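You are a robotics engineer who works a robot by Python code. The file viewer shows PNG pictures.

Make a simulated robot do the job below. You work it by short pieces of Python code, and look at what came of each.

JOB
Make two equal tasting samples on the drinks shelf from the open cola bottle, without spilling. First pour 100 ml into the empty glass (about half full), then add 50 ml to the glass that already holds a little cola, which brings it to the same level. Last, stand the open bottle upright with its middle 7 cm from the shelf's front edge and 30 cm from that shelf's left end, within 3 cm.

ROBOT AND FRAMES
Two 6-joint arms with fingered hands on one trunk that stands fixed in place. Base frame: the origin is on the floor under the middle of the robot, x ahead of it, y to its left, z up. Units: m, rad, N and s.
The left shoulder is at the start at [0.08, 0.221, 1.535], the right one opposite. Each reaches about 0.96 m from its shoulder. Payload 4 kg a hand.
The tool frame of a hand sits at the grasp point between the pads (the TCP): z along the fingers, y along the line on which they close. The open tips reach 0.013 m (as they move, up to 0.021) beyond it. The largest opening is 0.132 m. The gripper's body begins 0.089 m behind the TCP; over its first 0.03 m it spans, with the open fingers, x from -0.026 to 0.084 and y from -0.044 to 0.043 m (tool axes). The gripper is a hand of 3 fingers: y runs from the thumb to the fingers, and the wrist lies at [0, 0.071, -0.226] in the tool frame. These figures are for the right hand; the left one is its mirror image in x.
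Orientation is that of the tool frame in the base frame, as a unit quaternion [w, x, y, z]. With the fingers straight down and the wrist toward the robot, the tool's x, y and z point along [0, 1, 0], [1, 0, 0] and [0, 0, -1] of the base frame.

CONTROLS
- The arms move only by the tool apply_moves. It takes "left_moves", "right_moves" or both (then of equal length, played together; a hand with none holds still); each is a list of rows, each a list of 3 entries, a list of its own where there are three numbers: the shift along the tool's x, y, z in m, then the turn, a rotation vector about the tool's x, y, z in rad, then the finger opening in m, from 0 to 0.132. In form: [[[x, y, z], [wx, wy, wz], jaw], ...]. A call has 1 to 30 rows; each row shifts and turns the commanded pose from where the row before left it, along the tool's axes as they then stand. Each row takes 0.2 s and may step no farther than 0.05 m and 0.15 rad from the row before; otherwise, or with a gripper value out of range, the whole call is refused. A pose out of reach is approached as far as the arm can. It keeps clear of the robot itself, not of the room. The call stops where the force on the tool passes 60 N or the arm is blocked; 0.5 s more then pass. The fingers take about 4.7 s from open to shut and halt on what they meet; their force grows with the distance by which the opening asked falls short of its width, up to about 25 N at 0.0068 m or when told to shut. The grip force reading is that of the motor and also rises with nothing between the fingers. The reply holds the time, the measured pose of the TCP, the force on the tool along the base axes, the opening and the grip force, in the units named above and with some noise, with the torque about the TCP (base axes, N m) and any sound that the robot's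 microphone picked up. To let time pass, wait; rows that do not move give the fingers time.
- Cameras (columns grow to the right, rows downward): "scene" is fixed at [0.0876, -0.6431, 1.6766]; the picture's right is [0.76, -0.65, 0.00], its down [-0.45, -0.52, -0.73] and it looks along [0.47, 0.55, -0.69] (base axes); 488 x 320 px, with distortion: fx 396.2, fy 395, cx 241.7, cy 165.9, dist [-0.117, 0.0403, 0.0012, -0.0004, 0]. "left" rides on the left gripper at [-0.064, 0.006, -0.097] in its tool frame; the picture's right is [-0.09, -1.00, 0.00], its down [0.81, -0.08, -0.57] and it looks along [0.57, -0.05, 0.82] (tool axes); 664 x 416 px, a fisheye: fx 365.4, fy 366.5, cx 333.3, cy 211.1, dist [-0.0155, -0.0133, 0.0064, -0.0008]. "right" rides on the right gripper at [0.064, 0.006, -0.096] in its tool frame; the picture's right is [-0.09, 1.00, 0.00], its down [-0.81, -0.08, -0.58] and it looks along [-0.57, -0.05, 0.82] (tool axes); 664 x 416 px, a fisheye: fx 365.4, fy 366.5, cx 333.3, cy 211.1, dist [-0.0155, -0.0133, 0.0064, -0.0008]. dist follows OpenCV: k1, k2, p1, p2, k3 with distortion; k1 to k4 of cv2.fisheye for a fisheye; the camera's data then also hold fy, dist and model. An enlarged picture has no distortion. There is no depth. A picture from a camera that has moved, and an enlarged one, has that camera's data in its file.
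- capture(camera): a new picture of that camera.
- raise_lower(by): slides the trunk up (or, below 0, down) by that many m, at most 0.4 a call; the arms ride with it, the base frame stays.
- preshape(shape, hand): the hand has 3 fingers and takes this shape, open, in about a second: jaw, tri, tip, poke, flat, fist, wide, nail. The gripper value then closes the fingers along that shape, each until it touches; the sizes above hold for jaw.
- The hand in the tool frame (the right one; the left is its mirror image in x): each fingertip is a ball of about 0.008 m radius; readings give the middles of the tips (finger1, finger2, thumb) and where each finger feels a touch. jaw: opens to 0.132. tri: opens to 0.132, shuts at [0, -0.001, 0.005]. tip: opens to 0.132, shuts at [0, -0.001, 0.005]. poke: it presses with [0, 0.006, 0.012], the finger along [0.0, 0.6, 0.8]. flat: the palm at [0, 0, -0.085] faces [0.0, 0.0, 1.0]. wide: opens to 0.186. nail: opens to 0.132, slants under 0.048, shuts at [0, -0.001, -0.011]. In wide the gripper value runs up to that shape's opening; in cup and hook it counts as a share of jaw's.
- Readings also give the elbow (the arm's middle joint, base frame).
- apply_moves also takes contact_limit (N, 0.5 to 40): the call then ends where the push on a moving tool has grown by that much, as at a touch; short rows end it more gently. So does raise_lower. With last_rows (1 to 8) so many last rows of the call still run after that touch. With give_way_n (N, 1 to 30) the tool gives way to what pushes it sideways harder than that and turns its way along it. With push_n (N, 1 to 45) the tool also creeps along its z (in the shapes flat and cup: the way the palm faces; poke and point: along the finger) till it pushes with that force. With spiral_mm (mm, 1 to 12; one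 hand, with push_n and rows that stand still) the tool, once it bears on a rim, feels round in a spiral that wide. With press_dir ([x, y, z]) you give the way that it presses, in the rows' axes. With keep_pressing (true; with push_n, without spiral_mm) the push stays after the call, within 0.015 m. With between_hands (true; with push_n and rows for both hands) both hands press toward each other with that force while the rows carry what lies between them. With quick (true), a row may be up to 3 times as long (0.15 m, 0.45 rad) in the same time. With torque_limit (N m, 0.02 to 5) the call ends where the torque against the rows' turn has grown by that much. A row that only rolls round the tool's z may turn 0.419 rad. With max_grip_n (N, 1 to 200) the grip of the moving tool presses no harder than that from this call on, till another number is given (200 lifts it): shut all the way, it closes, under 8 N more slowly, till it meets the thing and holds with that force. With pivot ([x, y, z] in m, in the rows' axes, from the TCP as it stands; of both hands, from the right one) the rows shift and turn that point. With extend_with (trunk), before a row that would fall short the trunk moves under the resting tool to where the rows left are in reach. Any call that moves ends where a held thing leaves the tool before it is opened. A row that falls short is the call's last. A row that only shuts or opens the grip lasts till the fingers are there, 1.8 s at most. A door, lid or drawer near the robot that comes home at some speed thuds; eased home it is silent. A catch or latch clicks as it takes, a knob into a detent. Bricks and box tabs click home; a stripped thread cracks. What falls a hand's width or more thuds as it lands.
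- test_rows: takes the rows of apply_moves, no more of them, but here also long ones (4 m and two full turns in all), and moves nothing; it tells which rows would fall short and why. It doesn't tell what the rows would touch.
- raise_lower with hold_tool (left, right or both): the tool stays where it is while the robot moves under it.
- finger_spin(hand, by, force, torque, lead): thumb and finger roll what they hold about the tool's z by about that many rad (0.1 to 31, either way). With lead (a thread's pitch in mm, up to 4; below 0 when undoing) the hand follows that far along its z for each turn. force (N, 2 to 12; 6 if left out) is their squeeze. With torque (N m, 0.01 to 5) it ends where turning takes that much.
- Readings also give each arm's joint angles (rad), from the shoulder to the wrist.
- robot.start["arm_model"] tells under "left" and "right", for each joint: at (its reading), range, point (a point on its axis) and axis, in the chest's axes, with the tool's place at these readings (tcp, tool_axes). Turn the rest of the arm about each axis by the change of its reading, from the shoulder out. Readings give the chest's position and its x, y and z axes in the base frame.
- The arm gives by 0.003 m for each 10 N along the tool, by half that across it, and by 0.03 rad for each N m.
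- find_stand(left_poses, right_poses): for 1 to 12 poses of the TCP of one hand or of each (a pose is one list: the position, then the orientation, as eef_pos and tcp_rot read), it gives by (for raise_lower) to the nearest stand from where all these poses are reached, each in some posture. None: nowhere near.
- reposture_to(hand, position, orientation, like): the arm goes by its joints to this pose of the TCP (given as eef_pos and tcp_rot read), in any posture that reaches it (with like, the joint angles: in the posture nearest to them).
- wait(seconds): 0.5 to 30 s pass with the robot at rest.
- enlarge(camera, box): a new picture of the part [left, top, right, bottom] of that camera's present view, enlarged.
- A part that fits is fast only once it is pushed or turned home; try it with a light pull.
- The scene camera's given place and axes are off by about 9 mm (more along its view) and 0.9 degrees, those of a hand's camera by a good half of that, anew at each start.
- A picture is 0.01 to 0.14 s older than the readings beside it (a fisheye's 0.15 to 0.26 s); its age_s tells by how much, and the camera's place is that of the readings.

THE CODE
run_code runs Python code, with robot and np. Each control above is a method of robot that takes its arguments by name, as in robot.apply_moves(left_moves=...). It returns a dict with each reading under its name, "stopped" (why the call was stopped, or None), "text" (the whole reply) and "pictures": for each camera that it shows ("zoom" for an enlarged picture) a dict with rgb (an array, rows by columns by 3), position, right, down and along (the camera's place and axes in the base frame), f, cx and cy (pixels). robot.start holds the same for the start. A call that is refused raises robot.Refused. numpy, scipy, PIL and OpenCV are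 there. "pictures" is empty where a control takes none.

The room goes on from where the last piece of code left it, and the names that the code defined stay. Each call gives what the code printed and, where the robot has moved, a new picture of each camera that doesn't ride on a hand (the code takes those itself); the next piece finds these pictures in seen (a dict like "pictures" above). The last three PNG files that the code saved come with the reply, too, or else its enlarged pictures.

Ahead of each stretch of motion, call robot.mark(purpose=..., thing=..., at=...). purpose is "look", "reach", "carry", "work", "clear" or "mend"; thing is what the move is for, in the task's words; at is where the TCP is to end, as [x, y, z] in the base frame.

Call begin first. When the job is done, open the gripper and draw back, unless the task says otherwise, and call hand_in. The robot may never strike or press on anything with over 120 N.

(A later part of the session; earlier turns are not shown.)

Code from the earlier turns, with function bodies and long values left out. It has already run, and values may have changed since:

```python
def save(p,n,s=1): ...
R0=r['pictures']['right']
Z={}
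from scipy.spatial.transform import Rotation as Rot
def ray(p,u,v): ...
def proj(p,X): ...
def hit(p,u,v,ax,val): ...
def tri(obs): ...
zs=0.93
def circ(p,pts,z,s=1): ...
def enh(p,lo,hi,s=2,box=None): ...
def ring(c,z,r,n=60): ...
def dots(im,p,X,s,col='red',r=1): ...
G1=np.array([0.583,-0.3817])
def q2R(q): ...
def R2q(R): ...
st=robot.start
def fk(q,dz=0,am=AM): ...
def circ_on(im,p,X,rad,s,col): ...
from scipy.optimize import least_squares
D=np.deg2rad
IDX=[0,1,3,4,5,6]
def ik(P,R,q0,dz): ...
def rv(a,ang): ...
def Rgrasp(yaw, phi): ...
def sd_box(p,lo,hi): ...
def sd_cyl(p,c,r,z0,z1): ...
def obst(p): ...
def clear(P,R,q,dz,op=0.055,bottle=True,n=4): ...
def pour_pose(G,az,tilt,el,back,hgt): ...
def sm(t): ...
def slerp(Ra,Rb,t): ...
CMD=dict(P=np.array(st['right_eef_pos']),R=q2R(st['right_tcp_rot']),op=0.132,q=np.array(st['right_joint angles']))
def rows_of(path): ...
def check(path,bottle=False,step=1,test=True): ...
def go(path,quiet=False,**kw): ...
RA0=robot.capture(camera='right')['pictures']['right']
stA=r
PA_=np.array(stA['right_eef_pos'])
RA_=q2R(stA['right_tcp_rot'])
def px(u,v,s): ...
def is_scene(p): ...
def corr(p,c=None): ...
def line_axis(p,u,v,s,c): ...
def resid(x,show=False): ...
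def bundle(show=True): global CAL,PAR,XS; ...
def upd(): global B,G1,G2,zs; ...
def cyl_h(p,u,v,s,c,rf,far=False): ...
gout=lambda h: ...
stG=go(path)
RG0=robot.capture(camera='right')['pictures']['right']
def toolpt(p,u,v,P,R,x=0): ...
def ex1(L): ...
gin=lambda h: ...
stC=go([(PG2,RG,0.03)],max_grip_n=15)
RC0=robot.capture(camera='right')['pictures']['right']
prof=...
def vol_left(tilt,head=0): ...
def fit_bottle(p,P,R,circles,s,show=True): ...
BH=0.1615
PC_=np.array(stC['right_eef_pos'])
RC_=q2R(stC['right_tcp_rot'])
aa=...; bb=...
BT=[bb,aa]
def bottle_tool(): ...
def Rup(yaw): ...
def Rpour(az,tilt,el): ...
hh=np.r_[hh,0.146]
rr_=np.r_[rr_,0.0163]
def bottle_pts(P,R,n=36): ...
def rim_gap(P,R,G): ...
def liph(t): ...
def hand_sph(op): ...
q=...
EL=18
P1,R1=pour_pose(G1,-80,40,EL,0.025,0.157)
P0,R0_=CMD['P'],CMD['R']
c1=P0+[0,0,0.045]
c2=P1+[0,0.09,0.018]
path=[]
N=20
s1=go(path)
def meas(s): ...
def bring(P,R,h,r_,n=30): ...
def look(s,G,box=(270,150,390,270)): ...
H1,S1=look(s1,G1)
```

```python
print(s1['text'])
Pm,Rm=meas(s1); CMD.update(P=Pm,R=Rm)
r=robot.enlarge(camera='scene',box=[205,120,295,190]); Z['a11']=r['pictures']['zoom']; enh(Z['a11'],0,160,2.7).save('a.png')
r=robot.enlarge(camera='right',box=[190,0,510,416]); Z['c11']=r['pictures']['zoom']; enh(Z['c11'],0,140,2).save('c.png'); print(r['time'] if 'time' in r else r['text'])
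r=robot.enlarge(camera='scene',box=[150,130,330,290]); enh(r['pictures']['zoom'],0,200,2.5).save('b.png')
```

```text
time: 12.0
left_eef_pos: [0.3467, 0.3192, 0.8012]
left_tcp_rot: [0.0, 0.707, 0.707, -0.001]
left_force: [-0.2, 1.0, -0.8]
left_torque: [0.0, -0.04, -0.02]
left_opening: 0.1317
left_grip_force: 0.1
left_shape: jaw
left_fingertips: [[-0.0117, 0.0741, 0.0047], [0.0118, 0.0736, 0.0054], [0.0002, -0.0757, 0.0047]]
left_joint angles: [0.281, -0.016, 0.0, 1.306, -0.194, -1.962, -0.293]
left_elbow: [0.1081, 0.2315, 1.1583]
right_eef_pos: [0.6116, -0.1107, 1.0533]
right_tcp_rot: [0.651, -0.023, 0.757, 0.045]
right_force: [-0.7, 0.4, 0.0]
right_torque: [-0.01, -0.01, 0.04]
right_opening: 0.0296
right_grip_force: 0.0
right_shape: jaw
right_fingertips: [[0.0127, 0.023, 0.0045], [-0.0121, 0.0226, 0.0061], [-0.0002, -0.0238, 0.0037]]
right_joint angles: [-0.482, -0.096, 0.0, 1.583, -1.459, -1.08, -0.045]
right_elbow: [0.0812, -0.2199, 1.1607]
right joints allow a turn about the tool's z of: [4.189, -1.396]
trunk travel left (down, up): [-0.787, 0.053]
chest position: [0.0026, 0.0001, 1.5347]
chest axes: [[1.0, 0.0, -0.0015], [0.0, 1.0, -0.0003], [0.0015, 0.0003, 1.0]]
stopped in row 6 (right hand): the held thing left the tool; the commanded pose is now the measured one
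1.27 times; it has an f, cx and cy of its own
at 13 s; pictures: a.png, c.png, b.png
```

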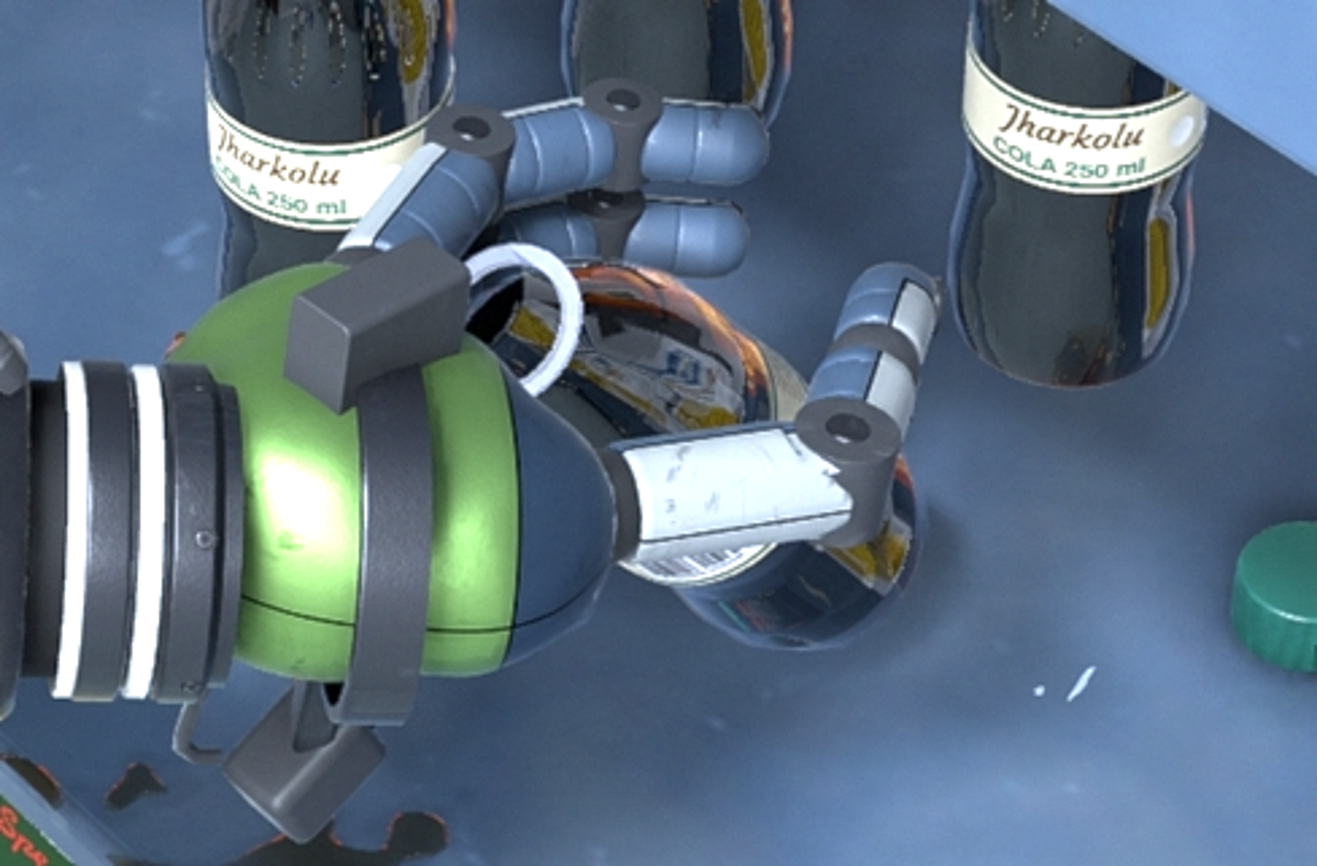

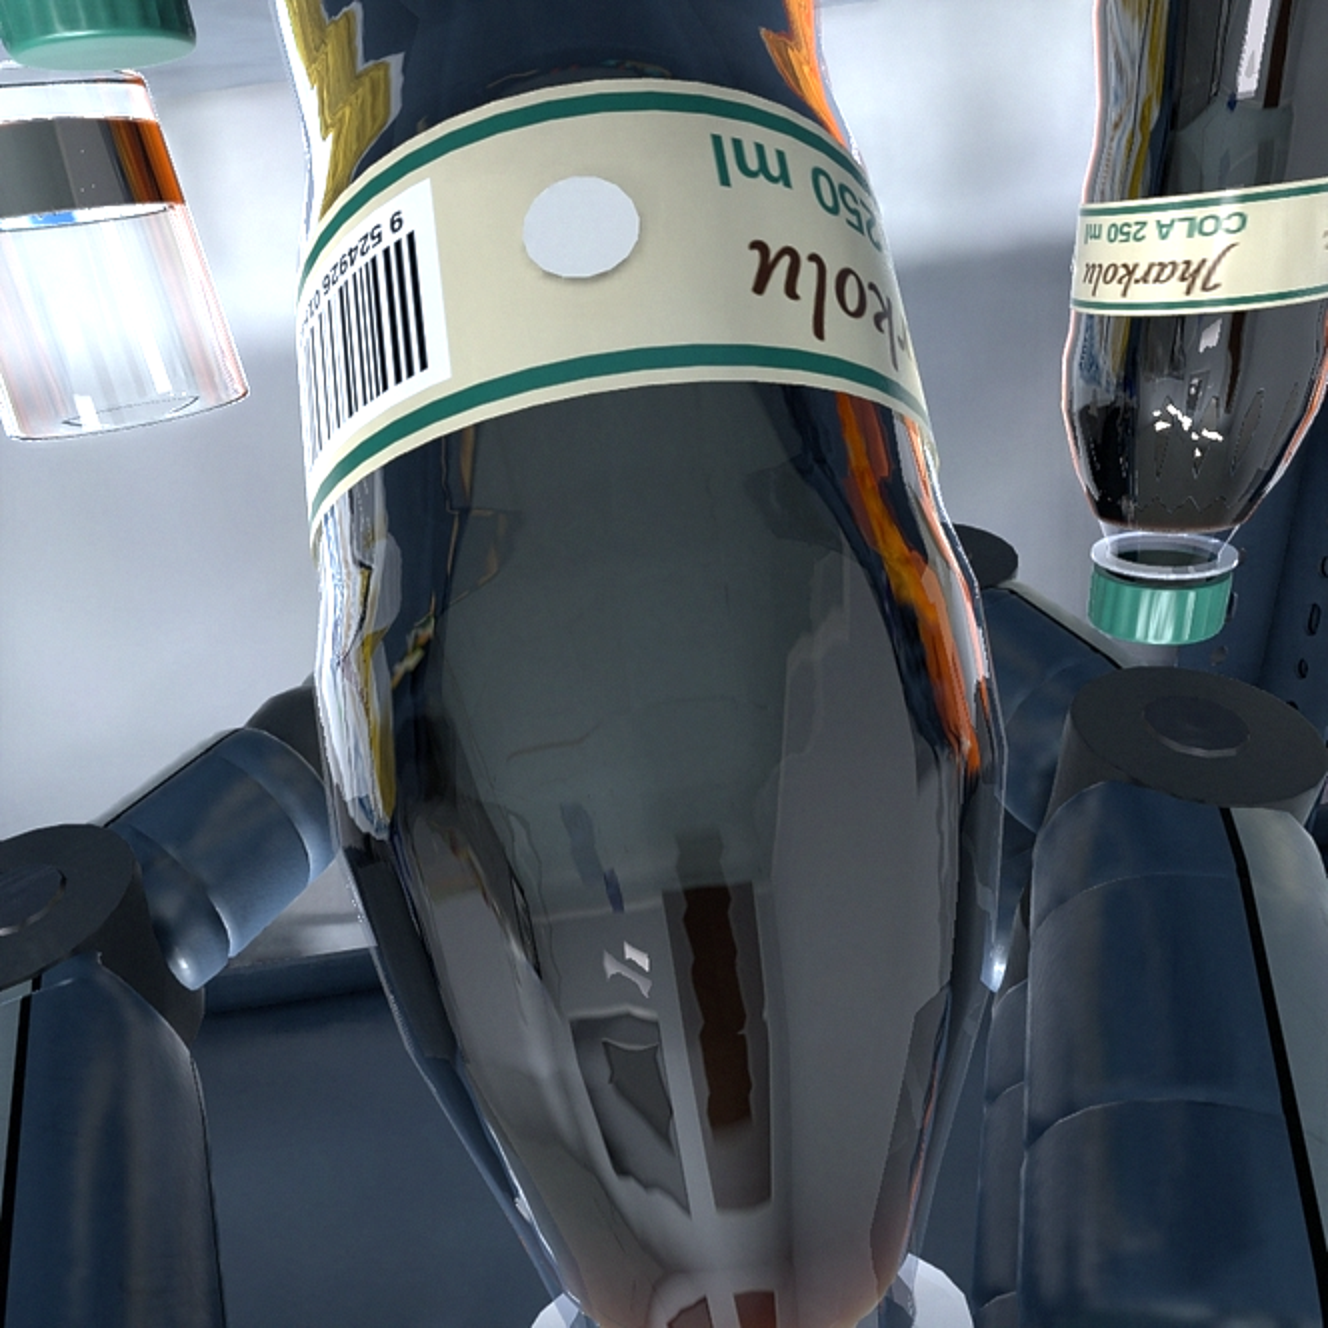

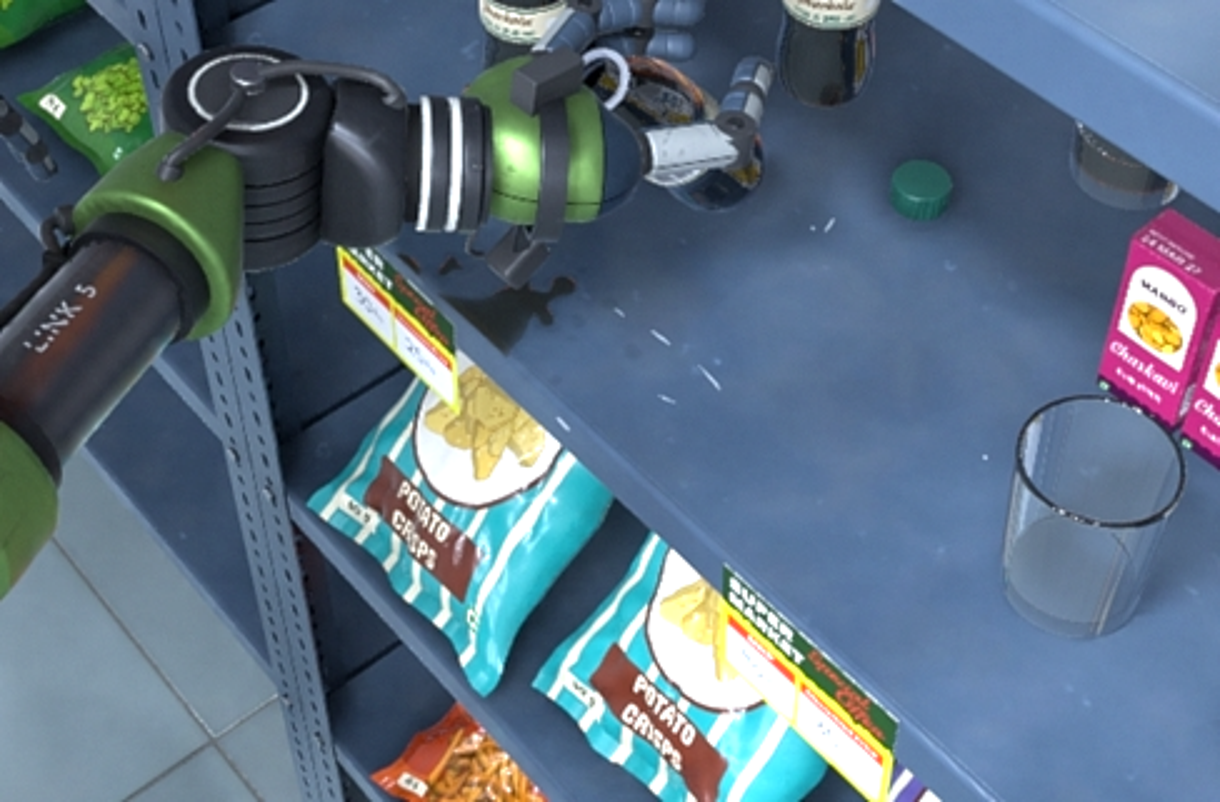

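```python
BT0=list(BT)
BT[:]=[np.array([0.1,0,0.0]),np.array([-0.8,0,-0.6])]
bl,al=fit_bottle(Z['c11'],Pm,Rm,[(0.061,.0265,[(335,195),(420,128),(530,88),(640,78),(760,93),(845,138)]),(0.084,.0265,[(330,510),(420,447),(560,400),(700,381),(820,389),(910,420)]),
  (0.1452,.0163,[(533,1325),(560,1295),(912,1254),(955,1292),(972,1322)])],2)
BT[:]=[bl,al]
print('tilt',np.rad2deg(np.arccos((Rm@al)[2])))
im=enh(Z['a11'],0,160,2.7); c=corr(Z['a11'])
for h,r_ in [(0.0035,.0243),(0.061,.0265),(0.084,.0265),(0.1459,.0163),(0.1615,.0127)]: dots(im,c,bring(Pm,Rm,h,r_,40),2.7,'red',1.5)
for X in s1['right_fingertips']: circ_on(im,c,Pm+Rm@np.array(X),.008,2.7,'yellow')
im.save('a.png')
for h in (0,.02,.04,.06,.08,.1,.11,.12,.13,.146,.1615): print(h,bl+al*h,Pm+Rm@(bl+al*h))
print('lowest',bottle_pts(Pm,Rm)[:,2].min()-zs)
r=robot.enlarge(camera='scene',box=[190,165,255,215]); Z['b12']=r['pictures']['zoom']; enh(Z['b12'],0,160,2.5).save('b.png')
r=robot.enlarge(camera='scene',box=[60,200,260,320]); enh(r['pictures']['zoom'],0,160,2.5).save('c.png')
```

```text
centre [ 0.0493  0.0061 -0.0893] axis [-0.9854  0.0183  0.1695] world axis [0.3137 0.0114 0.9495] base [ 0.4888 -0.1132  0.9364] mouth tool [-0.0251  0.0074 -0.0765] rms 0.0005164518424294793
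tilt 18.295430222397293
0 [ 0.134   0.0045 -0.1038] [ 0.4888 -0.1132  0.9364]
0.02 [ 0.1143  0.0049 -0.1004] [ 0.4951 -0.113   0.9554]
0.04 [ 0.0946  0.0052 -0.0971] [ 0.5013 -0.1128  0.9744]
0.06 [ 0.0749  0.0056 -0.0937] [ 0.5076 -0.1126  0.9934]
0.08 [ 0.0552  0.0059 -0.0903] [ 0.5139 -0.1123  1.0123]
0.1 [ 0.0355  0.0063 -0.0869] [ 0.5201 -0.1121  1.0313]
0.11 [ 0.0256  0.0065 -0.0852] [ 0.5233 -0.112   1.0408]
0.12 [ 0.0158  0.0067 -0.0835] [ 0.5264 -0.1119  1.0503]
0.13 [ 0.0059  0.0069 -0.0818] [ 0.5296 -0.1118  1.0598]
0.146 [-0.0099  0.0072 -0.0791] [ 0.5346 -0.1116  1.075 ]
0.1615 [-0.0251  0.0074 -0.0765] [ 0.5394 -0.1114  1.0897]
lowest -0.019934700618058132
at 13 s; pictures: a.png, b.png, c.png
```

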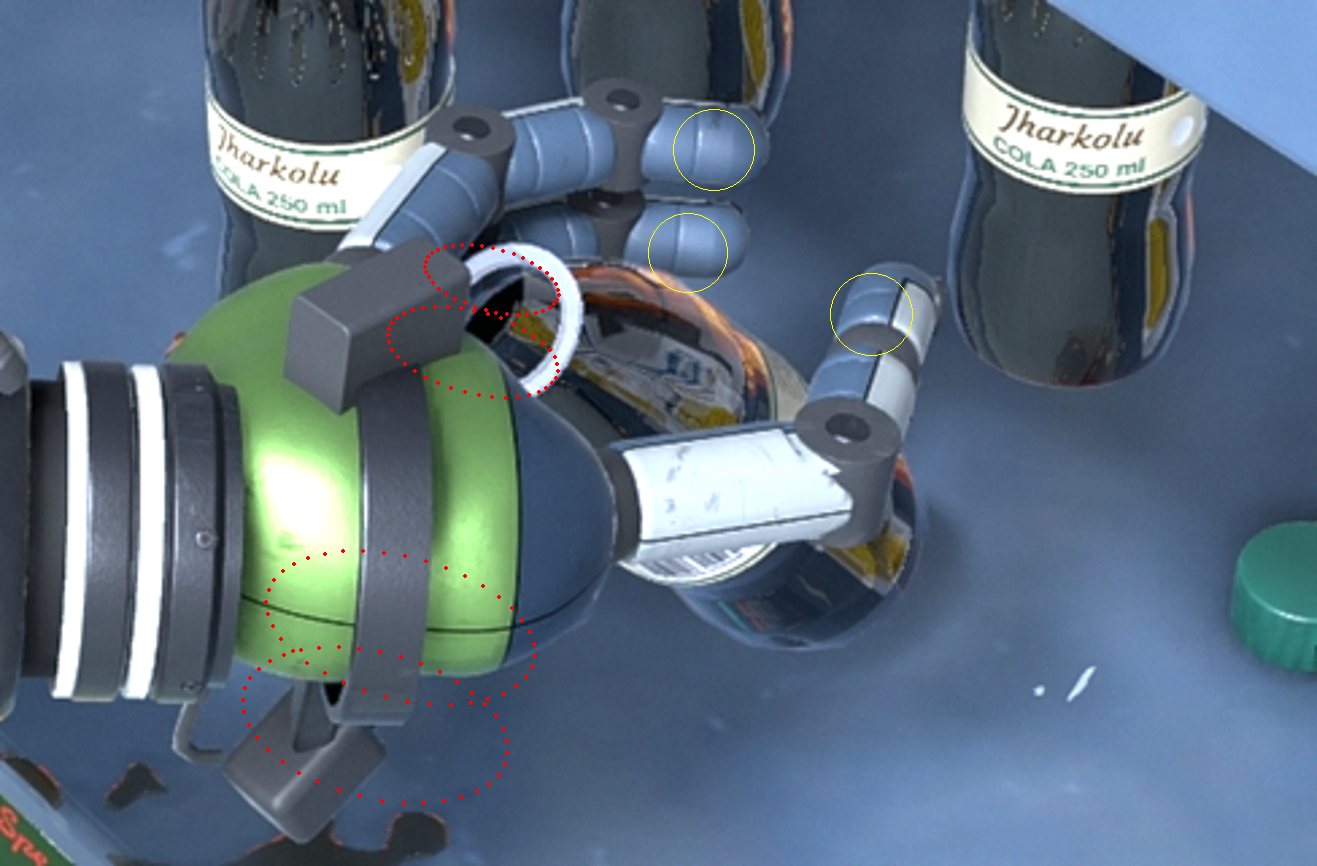

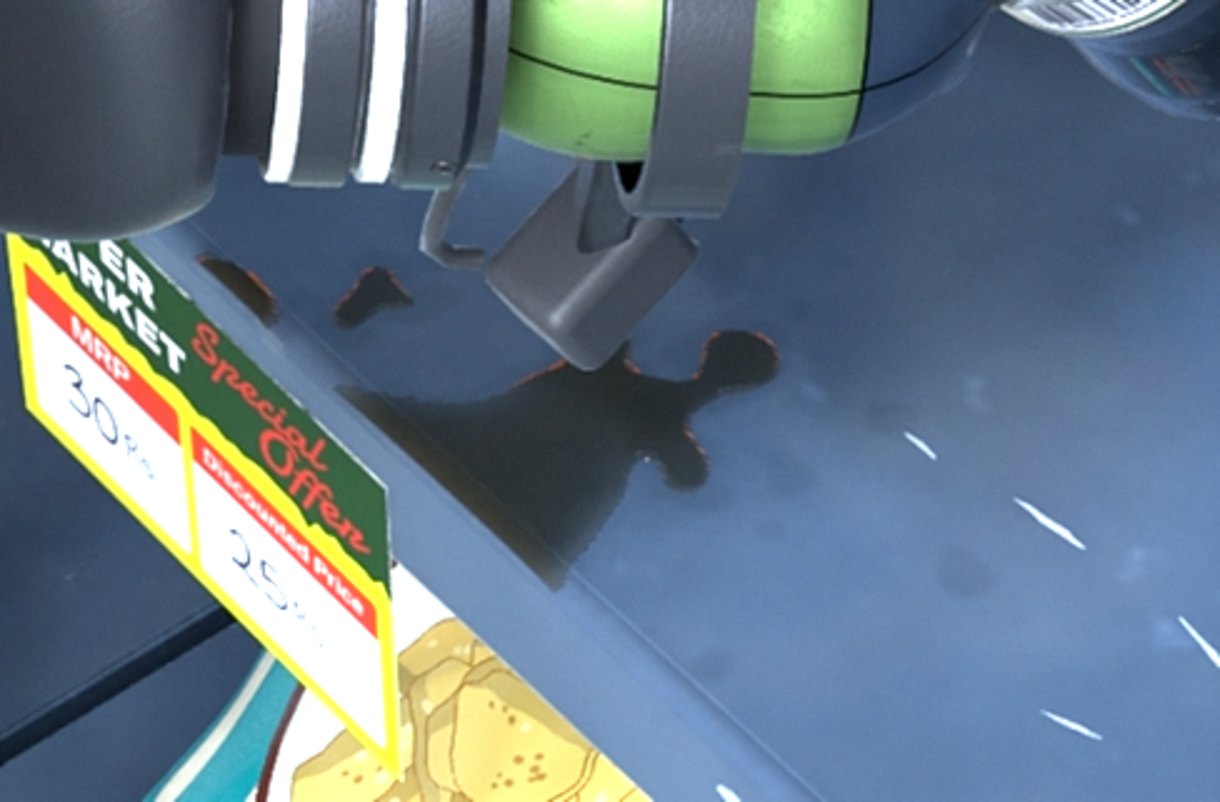

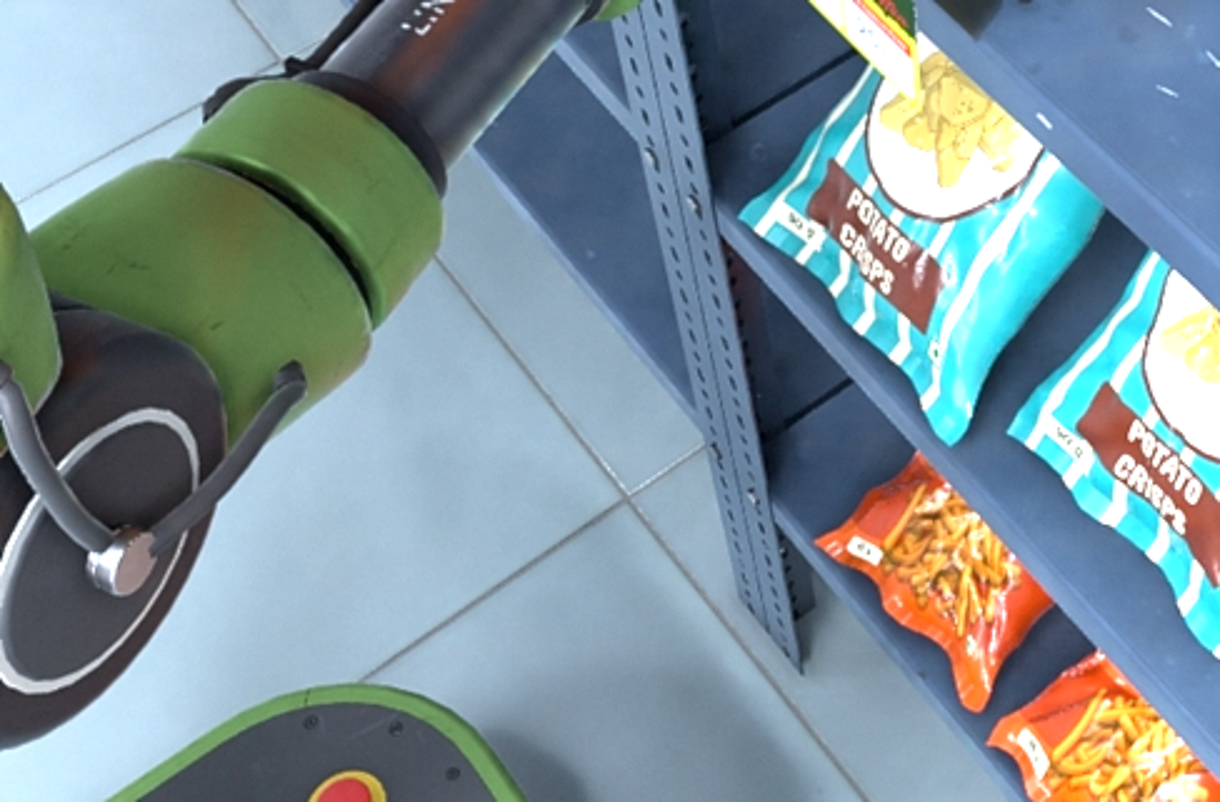

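```python
def fitb(obs,b0,a0,show=True,extra=None):
    # obs: (picture, scale, h, r, pts); world frame result
    t=np.linspace(0,2*np.pi,1440,endpoint=False)
    rays=[(h,r_,[ray(corr(p),*px(u,v,s)) for u,v in pts],w) for p,s,h,r_,pts,w in obs]
    a0=np.array(a0,float); a0/=np.linalg.norm(a0); k1=np.cross(a0,[0.3,1,0.2]); k1/=np.linalg.norm(k1); k2=np.cross(a0,k1)
    def un(x):
        a=a0+x[3]*k1+x[4]*k2; a/=np.linalg.norm(a); return x[:3]-a*0.086,a
    def f(x):
        b,a=un(x); e1=np.cross(a,k1); e1/=np.linalg.norm(e1); e2=np.cross(a,e1); out=[]
        U=np.outer(np.cos(t),e1)+np.outer(np.sin(t),e2)
        for h,r_,rs,w in rays:
            X=b+a*h+r_*U
            for o,d in rs:
                V=X-o; i=np.argmin(np.linalg.norm(np.cross(V,d),axis=1)); n=np.cross(np.cross(a,U[i]),d); out.append(w*V[i]@n/np.linalg.norm(n))
        return out
    s_=least_squares(f,np.r_[np.array(b0)+a0*0.086,0,0],diff_step=None,x_scale=[.001]*3+[.02]*2); b,a=un(s_.x)
    if show: print('base',b,'axis',a,'tilt %.2f'%np.rad2deg(np.arccos(a[2])),'res mm',(s_.fun*1000).round(1))
    return b,a
rr=robot.capture(camera='right'); print(rr['text'][:300]); print(rr['pictures']['right']['position'],H1['position'])
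p=Z['c11'];q_=Z['a11']
bw,aw=fitb([(p,2,0.061,.0265,[(335,195),(420,128),(530,88),(640,78),(760,93),(845,138)],1),(p,2,0.084,.0265,[(330,510),(420,447),(560,400),(700,381),(820,389),(910,420)],1),
  (p,2,0.1452,.0163,[(533,1325),(560,1295),(912,1254),(955,1292),(972,1322)],1),(q_,2.7,0.146,.0163,[(470,258),(520,242),(565,265),(583,315),(567,365),(535,395)],0.2),
  (q_,2.7,0.014,.0266,[(720,630),(800,651),(870,628),(918,560)],0.2)],[0.61,-0.105,0.96],[-0.5,0,0.85])
BT[:]=[Rm.T@(bw-Pm),Rm.T@aw]; bl,al=BT
im=enh(Z['a11'],0,160,2.7); c=corr(Z['a11'])
for h,r_ in [(0.0035,.0243),(0.061,.0265),(0.084,.0265),(0.1459,.0163),(0.1615,.0127)]: dots(im,c,bring(Pm,Rm,h,r_,40),2.7,'red',1.5)
im.save('a.png')
for h in (0,.04,.08,.1,.11,.12,.13,.146,.1615): print(h,bl+al*h,Pm+Rm@(bl+al*h))
print('lowest',bottle_pts(Pm,Rm)[:,2].min()-zs)
```

```text
taken
[ 0.5056 -0.1131  1.0049] [ 0.5057 -0.1131  1.005 ]
base [ 0.6321 -0.1096  0.9609] axis [-0.6224 -0.012   0.7826] tilt 38.50 res mm [ 0.1  0.  -0.1 -0.2  0.   0.3 -0.  -0.   0.1  0.1  0.   0.1  0.1  0.
 -0.   0.4 -0.1  0.3  0.4  0.3  0.2  0.1 -0.2 -0.3 -0.2  0.4  0.6]
0 [ 0.0882 -0.0044  0.0339] [ 0.6321 -0.1096  0.9609]
0.04 [ 0.0611 -0.0013  0.0048] [ 0.6072 -0.1101  0.9922]
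0.08 [ 0.0339  0.0017 -0.0244] [ 0.5823 -0.1106  1.0235]
0.1 [ 0.0203  0.0032 -0.039 ] [ 0.5699 -0.1108  1.0392]
0.11 [ 0.0135  0.004  -0.0463] [ 0.5636 -0.111   1.047 ]
0.12 [ 0.0067  0.0047 -0.0536] [ 0.5574 -0.1111  1.0548]
0.13 [-0.0001  0.0055 -0.0609] [ 0.5512 -0.1112  1.0626]
0.146 [-0.011   0.0067 -0.0725] [ 0.5412 -0.1114  1.0752]
0.1615 [-0.0216  0.0079 -0.0838] [ 0.5316 -0.1116  1.0873]
lowest -0.0029247278374463503
at 13 s; pictures: a.png
```

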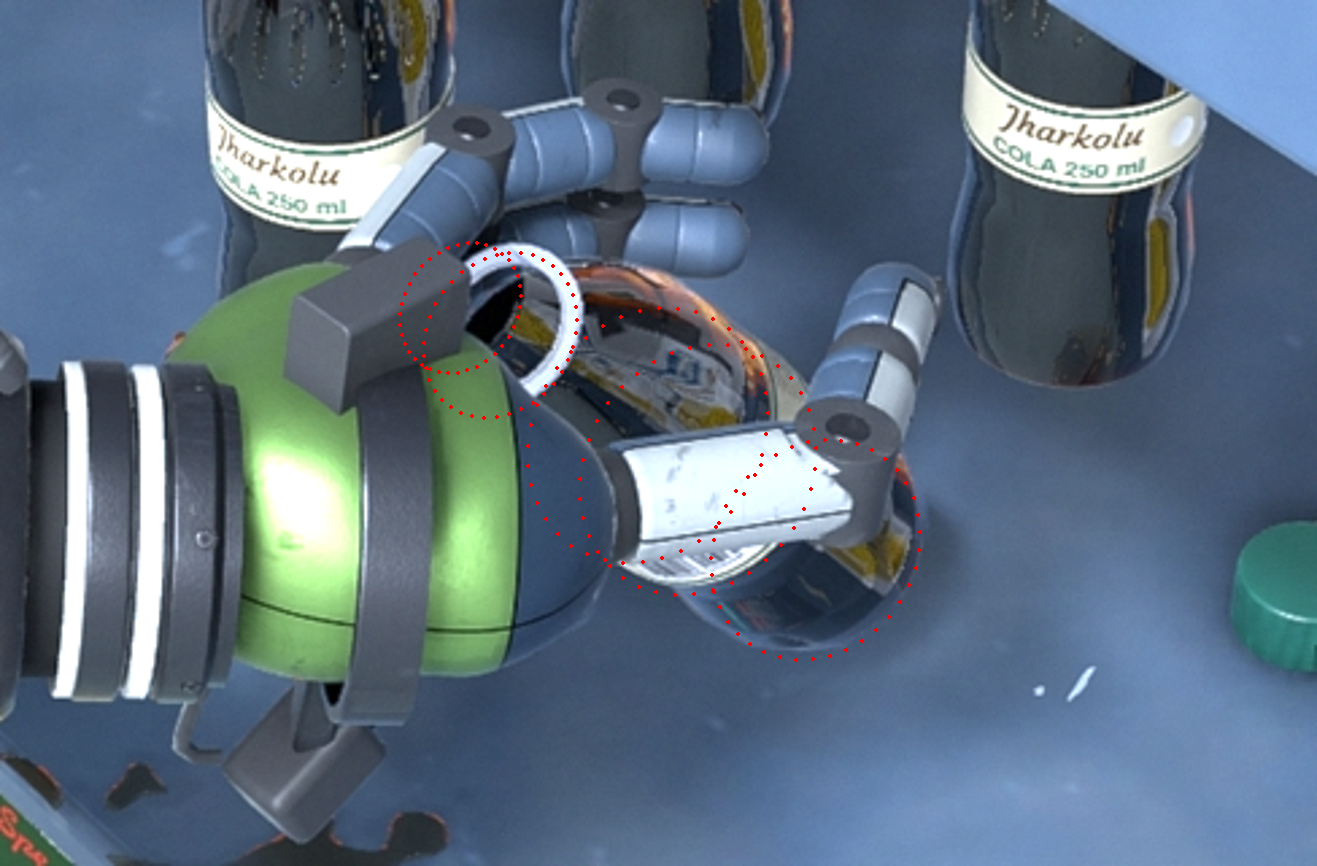

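```python
MC=RA_.T@np.array([RA0['right'],RA0['down'],RA0['along']]).T; TC=RA_.T@(RA0['position']-PA_)
def pose_of(p):
    R=np.array([p['right'],p['down'],p['along']]).T@np.linalg.inv(MC); u,s,vt=np.linalg.svd(R); R=u@vt; return np.array(p['position'])-R@TC,R
Pn,Rn=pose_of(rr['pictures']['right']); print(Pn,Pm,np.rad2deg(Rot.from_matrix(Rn@Rm.T).as_rotvec()))
k=np.cross(aw,[0,0,1]); k/=np.linalg.norm(k); e=np.cross(aw,k)   # e: toward the low side
if e[2]>0: e=-e
piv=bw+aw*0.002+e*0.023; piv[2]=zs; neck=bw+aw*0.158+e*0.0127; print(k,piv,neck)
def gaps(P,R,b,a,w):
    out=[]
    for nm,x,sg in (('f1',.012,1),('f2',-.012,1),('th',0,-1)):
        ch=np.array([[x,sg*(w/2+.008),.005],[x,sg*(.026+w*.39),-.011-w*.07],[x,sg*(.047+w*.27),-.040-w*.05],[x,sg*.032,-.092]]); g=[]
        for j,rad in enumerate((.008,.0095,.011)):
            X=P+np.linspace(ch[j],ch[j+1],8)@R.T; h=(X-b)@a; d=np.linalg.norm(np.cross(X-b,a),axis=1); g.append(round(1000*(d-np.interp(h,*prof.T)-.0005-rad).min()))
        out.append((nm,g))
    return out
def tip_pose(ang,extra,up):
    Q=rv(k,D(ang)); E=rv(k,D(extra))
    P=neck+E@(Pm-neck)+aw*up; R=E@Rm
    return piv+Q@(P-piv),Q@R,piv+Q@(bw-piv),Q@aw
q=CMD['q']
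for ang,ex in [(0,0),(6,2),(13,6),(20,8),(30,8),(38.5,8),(42,8)]:
    P,R,b,a=tip_pose(ang,ex,0.001*min(ang/13,1)); q,e_=ik(P,R,q,0); print(ang,P,q[IDX].round(2),round(e_,4),clear(P,R,q,0,bottle=False),gaps(P,R,b,a,0.03))
```

```text
[ 0.6119 -0.1138  1.0538] [ 0.6116 -0.1107  1.0533] [ 0.0914 -0.0054 -0.0376]
[-0.0193  0.9998  0.    ] [ 0.6129 -0.11    0.9487] [ 0.5238 -0.1117  1.0767]
0 [ 0.6116 -0.1107  1.0533] [-0.48 -0.09  1.57 -1.46 -1.08 -0.04] 0.0 shelf-cam:36 b1-f:44 b3-f:82 b2-f:126 [('f1', [7, 7, 10]), ('f2', [19, 18, 3]), ('th', [16, 16, 20])]
6 [ 0.6211 -0.1105  1.0503] [-0.46 -0.06  1.62 -1.29 -1.1  -0.27] 0.0 b1-f:39 shelf-cam:49 b3-f:71 b2-f:119 [('f1', [5, 5, 11]), ('f2', [18, 16, 3]), ('th', [14, 14, 20])]
13 [ 0.6298 -0.1103  1.0437] [-0.43 -0.    1.66 -1.09 -1.18 -0.56] 0.0 b1-f:35 b3-f:60 shelf-cam:65 upper-wr:101 [('f1', [1, 3, 11]), ('f2', [14, 13, 3]), ('th', [10, 12, 20])]
20 [ 0.6392 -0.1102  1.0385] [-0.4   0.07  1.66 -0.96 -1.27 -0.76] 0.0 b1-f:34 b3-f:49 upper-wr:70 shelf-f:71 [('f1', [-1, 2, 12]), ('f2', [13, 12, 3]), ('th', [7, 10, 20])]
30 [ 0.6544 -0.1099  1.0326] [-0.37  0.18  1.59 -0.84 -1.38 -0.94] 0.0 b3-f:33 b1-f:33 upper-wr:45 shelf-f:66 [('f1', [-1, 2, 12]), ('f2', [13, 12, 3]), ('th', [7, 10, 20])]
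38.5 [ 0.6663 -0.1096  1.0255] [-0.34  0.28  1.49 -0.77 -1.46 -1.06] 0.0 b3-f:20 upper-wr:31 b1-f:37 shelf-f:60 [('f1', [-1, 2, 12]), ('f2', [13, 12, 3]), ('th', [7, 10, 20])]
42 [ 0.6709 -0.1096  1.0221] [-0.33  0.32  1.44 -0.75 -1.5  -1.1 ] 0.0 b3-f:15 upper-wr:27 b1-f:39 shelf-f:57 [('f1', [-1, 2, 12]), ('f2', [13, 12, 3]), ('th', [7, 10, 20])]
at 13 s; pictures: none, as the robot has not moved
```

```python
CMD.update(P=Pn,R=Rn,op=0.03)
def tip_pose(ang,extra,yaw,up):
    Q=rv(k,D(ang)); E=rv(k,D(extra))@rv([0,0,1],D(yaw))
    P=neck+E@(Pn-neck)+aw*up; R=E@Rn
    return piv+Q@(P-piv),Q@R,piv+Q@(bw-piv),Q@aw
for ang,ex,yw in [(0,0,0),(12,6,3.5),(20,8,4)]:
    P,R,b,a=tip_pose(ang,ex,yw,0); print(ang,gaps(P,R,b,a,0.03))
path=[]; N=12
for i in range(1,N+1):
    t=0.3*i/N+0.7*sm(i/N); P,R,b,a=tip_pose(12*t,6*t**1.4,3.5*t,-0.001*t); path.append((P,R,0.03))
robot.mark(purpose='mend',thing='open cola bottle, leaning on the palm',at=path[-1][0].tolist())
s2=go(path); print(s2.get('right_touch'))
def wring(b,a,h,r_,n=36):
    e1=np.cross(a,[0.1,1,0.1]); e1/=np.linalg.norm(e1); e2=np.cross(a,e1); t=np.linspace(0,2*np.pi,n); return b+h*a+r_*(np.outer(np.cos(t),e1)+np.outer(np.sin(t),e2))
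def look2(b,a,box=[205,105,305,190]):
    S=robot.enlarge(camera='scene',box=box)['pictures']['zoom']; H=robot.enlarge(camera='right',box=[190,0,510,416])['pictures']['zoom']
    for p,sc,nm in((H,2,'r'),(S,2.7,'s')):
        im=enh(p,0,150,sc)
        for h,r_ in [(0.0035,.0243),(0.061,.0265),(0.084,.0265),(0.1459,.0163)]: dots(im,corr(p),wring(b,a,h,r_),sc,'red',1.4)
        im.save(nm+'.png')
    return H,S
H2,S2=look2(b,a); b2,a2=b,a
```

```text
0 [('f1', [5, 4, 7]), ('f2', [18, 16, 1]), ('th', [18, 18, 23])]
12 [('f1', [2, 4, 11]), ('f2', [15, 14, 1]), ('th', [10, 11, 20])]
20 [('f1', [0, 4, 11]), ('f2', [14, 13, 0]), ('th', [7, 10, 19])]
t 16.0 stopped None pos [0.6287, -0.1053, 1.0425] err mm [-0.8  2.8 -0.1] rot err deg [-0.12  0.12  0.13] F [-0.9, 0.3, -1.0] T [0.02, -0.01, 0.03] open 0.0303 grip 0.2
None
at 16 s; pictures: scene, r.png, s.png
```

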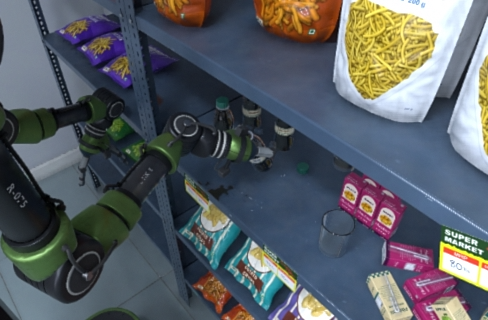

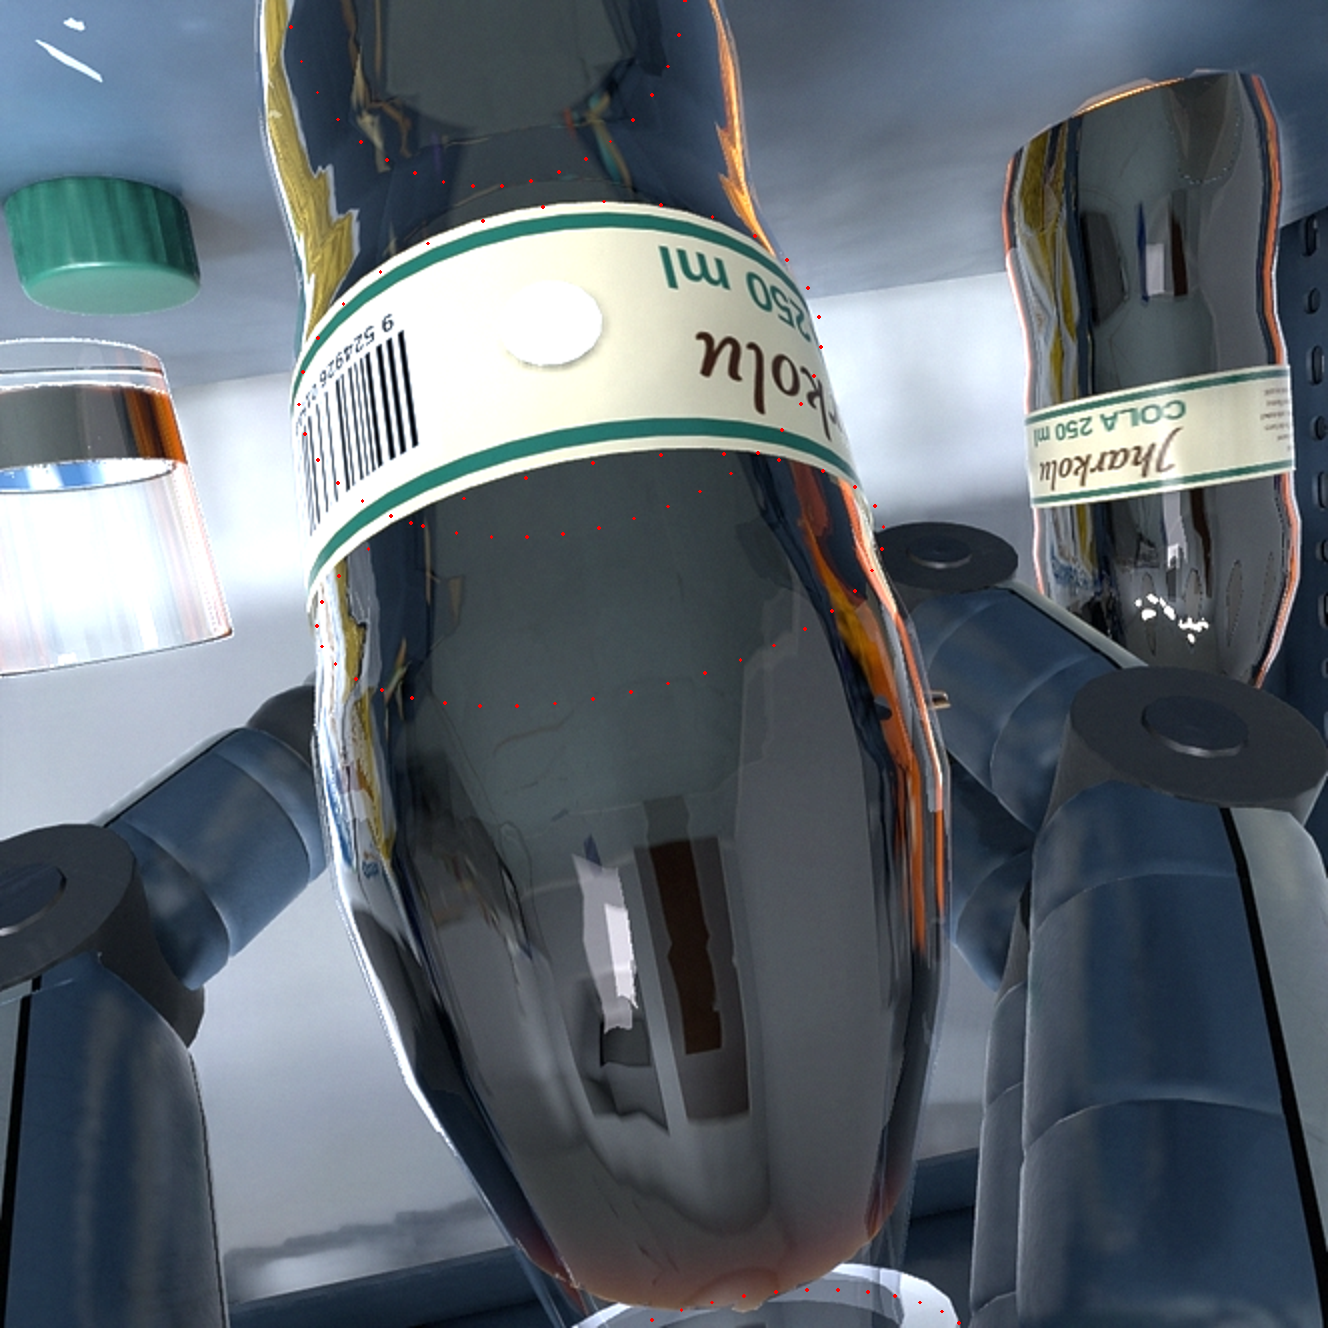

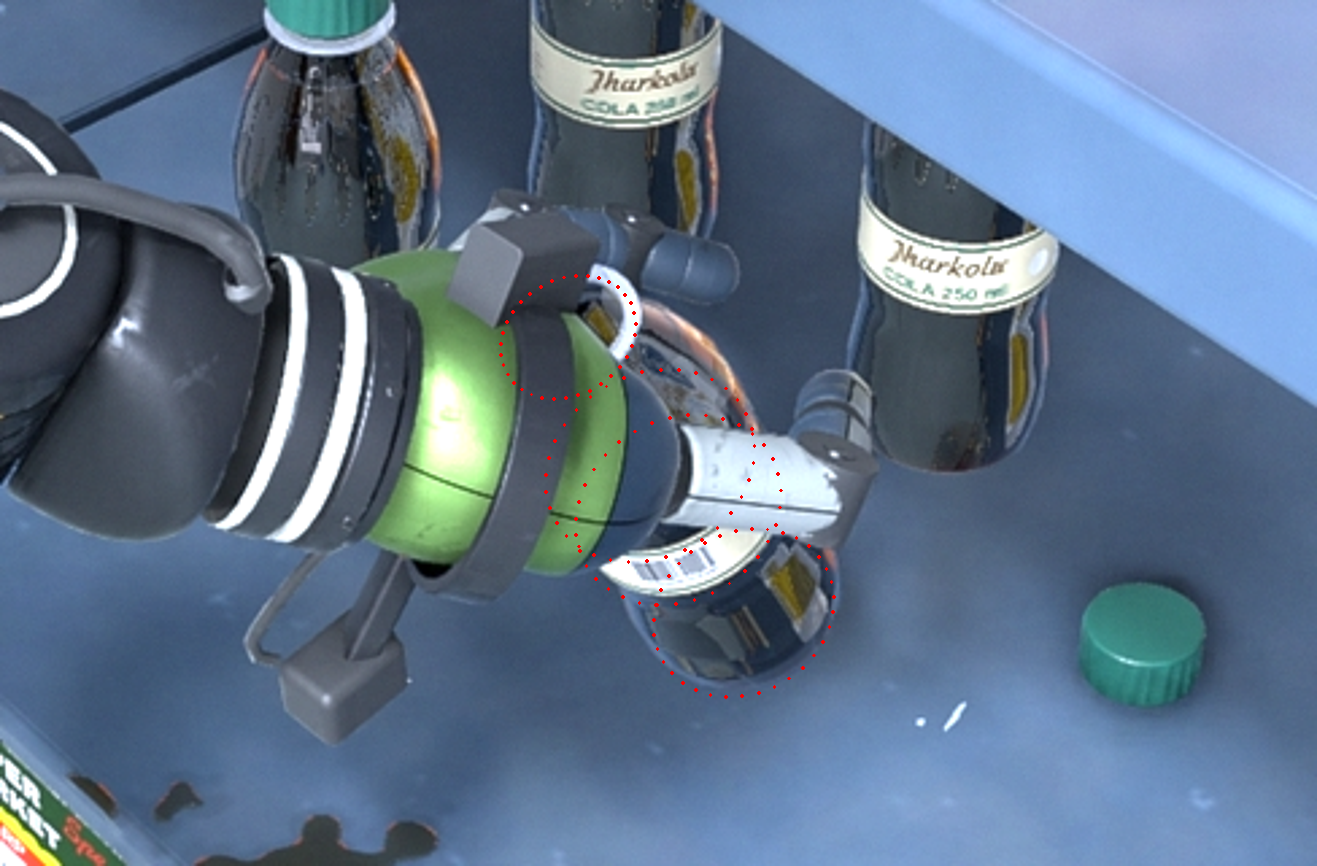

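```python
CMD['P']=CMD['P']+(Pm-Pn)
p=H2
b2,a2=fitb([(p,2,0.061,.0265,[(325,305),(400,250),(490,215),(590,201),(690,215),(775,260)],1),(p,2,0.084,.0265,[(330,565),(420,506),(530,466),(660,447),(770,453),(845,480)],1),
  (p,2,0.146,.0163,[(580,1322),(880,1266),(930,1285),(958,1315)],1),(S2,2.7,0.146,.0163,[(600,265),(630,283),(641,315),(630,352)],0.2)],b2,a2)
P2,R2=pose_of(H2); print(P2,CMD['P'])
for w in (0.03,0.02,0.01): print(w,gaps(P2,R2,b2,a2,w),gaps(P2,R2,b2+R2@np.array([0,.004,-.004]),a2,w))
for h in (0,.06,.08,.1,.12,.146,.1615): print(h,R2.T@(b2+a2*h-P2))
```

```text
base [ 0.6354 -0.1113  0.9553] axis [-0.4384  0.002   0.8988] tilt 26.00 res mm [ 0.2 -0.1 -0.2 -0.2 -0.2  0.1  0.2 -0.   0.1 -0.   0.   0.3 -0.1 -0.
  0.2 -0.1  0.5  0.2 -0.1 -0.2]
[ 0.6297 -0.1091  1.0416] [ 0.6292 -0.105   1.042 ]
0.03 [('f1', [1, 3, 11]), ('f2', [14, 13, 1]), ('th', [8, 11, 20])] [('f1', [1, 1, 5]), ('f2', [13, 11, -4]), ('th', [12, 15, 22])]
0.02 [('f1', [-2, 0, 9]), ('f2', [11, 10, 1]), ('th', [6, 8, 18])] [('f1', [-2, -2, 3]), ('f2', [11, 9, -4]), ('th', [10, 12, 21])]
0.01 [('f1', [-5, -3, 7]), ('f2', [9, 8, 1]), ('th', [4, 5, 16])] [('f1', [-5, -5, 2]), ('f2', [9, 7, -4]), ('th', [7, 9, 19])]
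0 [ 0.0743 -0.0099  0.0431]
0.06 [ 0.0382 -0.0019 -0.0041]
0.08 [ 0.0261  0.0008 -0.0198]
0.1 [ 0.0141  0.0035 -0.0355]
0.12 [ 0.002   0.0061 -0.0513]
0.146 [-0.0137  0.0096 -0.0717]
0.1615 [-0.023   0.0117 -0.0839]
at 16 s; pictures: none, as the robot has not moved
```

```python
for s,p in [(st,R0),(stA,RA0),(stA,Z['a4']),(stG,RG0),(stG,Z['b8']),(stC,RC0),(stC,Z['c10']),(s1,H1),(s2,H2)]:
    P,R=meas(s); pf,Rf,_,_=fk(s['right_joint angles']); M=np.array([p['right'],p['down'],p['along']]).T
    print(R.T@(p['position']-P),'fk-read',(pf-P)*1000,'rot',np.rad2deg(Rot.from_matrix(R.T@M@np.linalg.inv(MC)).as_rotvec()).round(2))
```

```text
[ 0.0648  0.0054 -0.095 ] fk-read [-0.5592  0.0537  1.2315] rot [ 0.14 -0.06 -0.12]
[ 0.0644  0.0086 -0.0973] fk-read [-2.5299 -0.4513  1.0339] rot [ 0.  0. -0.]
[ 0.0644  0.0086 -0.0973] fk-read [-2.5299 -0.4513  1.0339] rot [ 0.  0. -0.]
[ 0.0667  0.0065 -0.0966] fk-read [-2.0209 -1.9641 -0.8244] rot [-0.03  0.09  0.07]
[ 0.0667  0.0065 -0.0966] fk-read [-2.0209 -1.9641 -0.8244] rot [-0.03  0.09  0.07]
[ 0.065   0.0052 -0.0957] fk-read [-0.0504 -1.0028  1.5964] rot [0.06 0.15 0.09]
[ 0.065   0.0052 -0.0957] fk-read [-0.0504 -1.0028  1.5964] rot [0.06 0.15 0.09]
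[ 0.0636  0.0057 -0.0973] fk-read [-1.77   -0.8565  2.2625] rot [ 0.02 -0.02  0.11]
[ 0.0646  0.0047 -0.0967] fk-read [-0.9897 -1.2665  1.5189] rot [-0.03  0.05  0.14]
at 16 s; pictures: none, as the robot has not moved
```

```python
TC=np.array([0.0645,0.006,-0.0962])
CMD['P']=np.array([0.629,-0.1058,1.0422]); Ps,Rs=CMD['P'],CMD['R']
k=np.cross(a2,[0,0,1]); k/=np.linalg.norm(k); e=np.cross(a2,k); e=e if e[2]<0 else -e
piv=b2+a2*0.002+e*0.023; piv[2]=zs; neck=b2+a2*0.158+e*0.0127; print(piv)
path=[]; N=16
for i in range(1,N+1):
    t=0.4*i/N+0.6*sm(i/N); u=sm(i/6)
    Q=rv(k,D(15*t)); E=rv(-Rs[:,0],D(3.5*u))
    path.append((piv+Q@(neck+E@(Ps-neck)-piv),Q@E@Rs,0.03 if i<2 else 0.026 if i<4 else 0.022))
b,a=piv+Q@(b2-piv),Q@a2
check(path,step=8,test=False)
robot.mark(purpose='mend',thing='open cola bottle, leaning on the palm',at=path[-1][0].tolist())
s3=go(path); print(s3.get('right_touch'))
H3,S3=look2(b,a); b3_,a3_=b,a
```

```text
[ 0.6138 -0.1112  0.9487]
0 [ 0.63  -0.105  1.042] 0.001 0.009 [-0.41 -0.02  1.68 -1.06 -1.09 -0.58] 0.0 b1-f:34 b3-f:62 shelf-cam:62 upper-wr:105
8 [ 0.643 -0.1    1.039] 0.002 0.021 [-0.36  0.04  1.68 -0.86 -1.13 -0.81] 0.0 b1-f:31 b3-f:49 upper-wr:72 shelf-f:73
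15 [ 0.652 -0.101  1.035] 0.001 0.008 [-0.34  0.11  1.65 -0.77 -1.22 -0.93] 0.0 b1-f:30 b3-f:38 upper-wr:54 shelf-f:70
t 20.0 stopped None pos [0.6536, -0.1005, 1.036] err mm [1.2 0.  0.5] rot err deg [-0.07  0.23  0.21] F [1.1, -0.3, -0.8] T [0.02, 0.0, 0.02] open 0.0216 grip 0.0
None
at 20 s; pictures: scene, r.png, s.png
```

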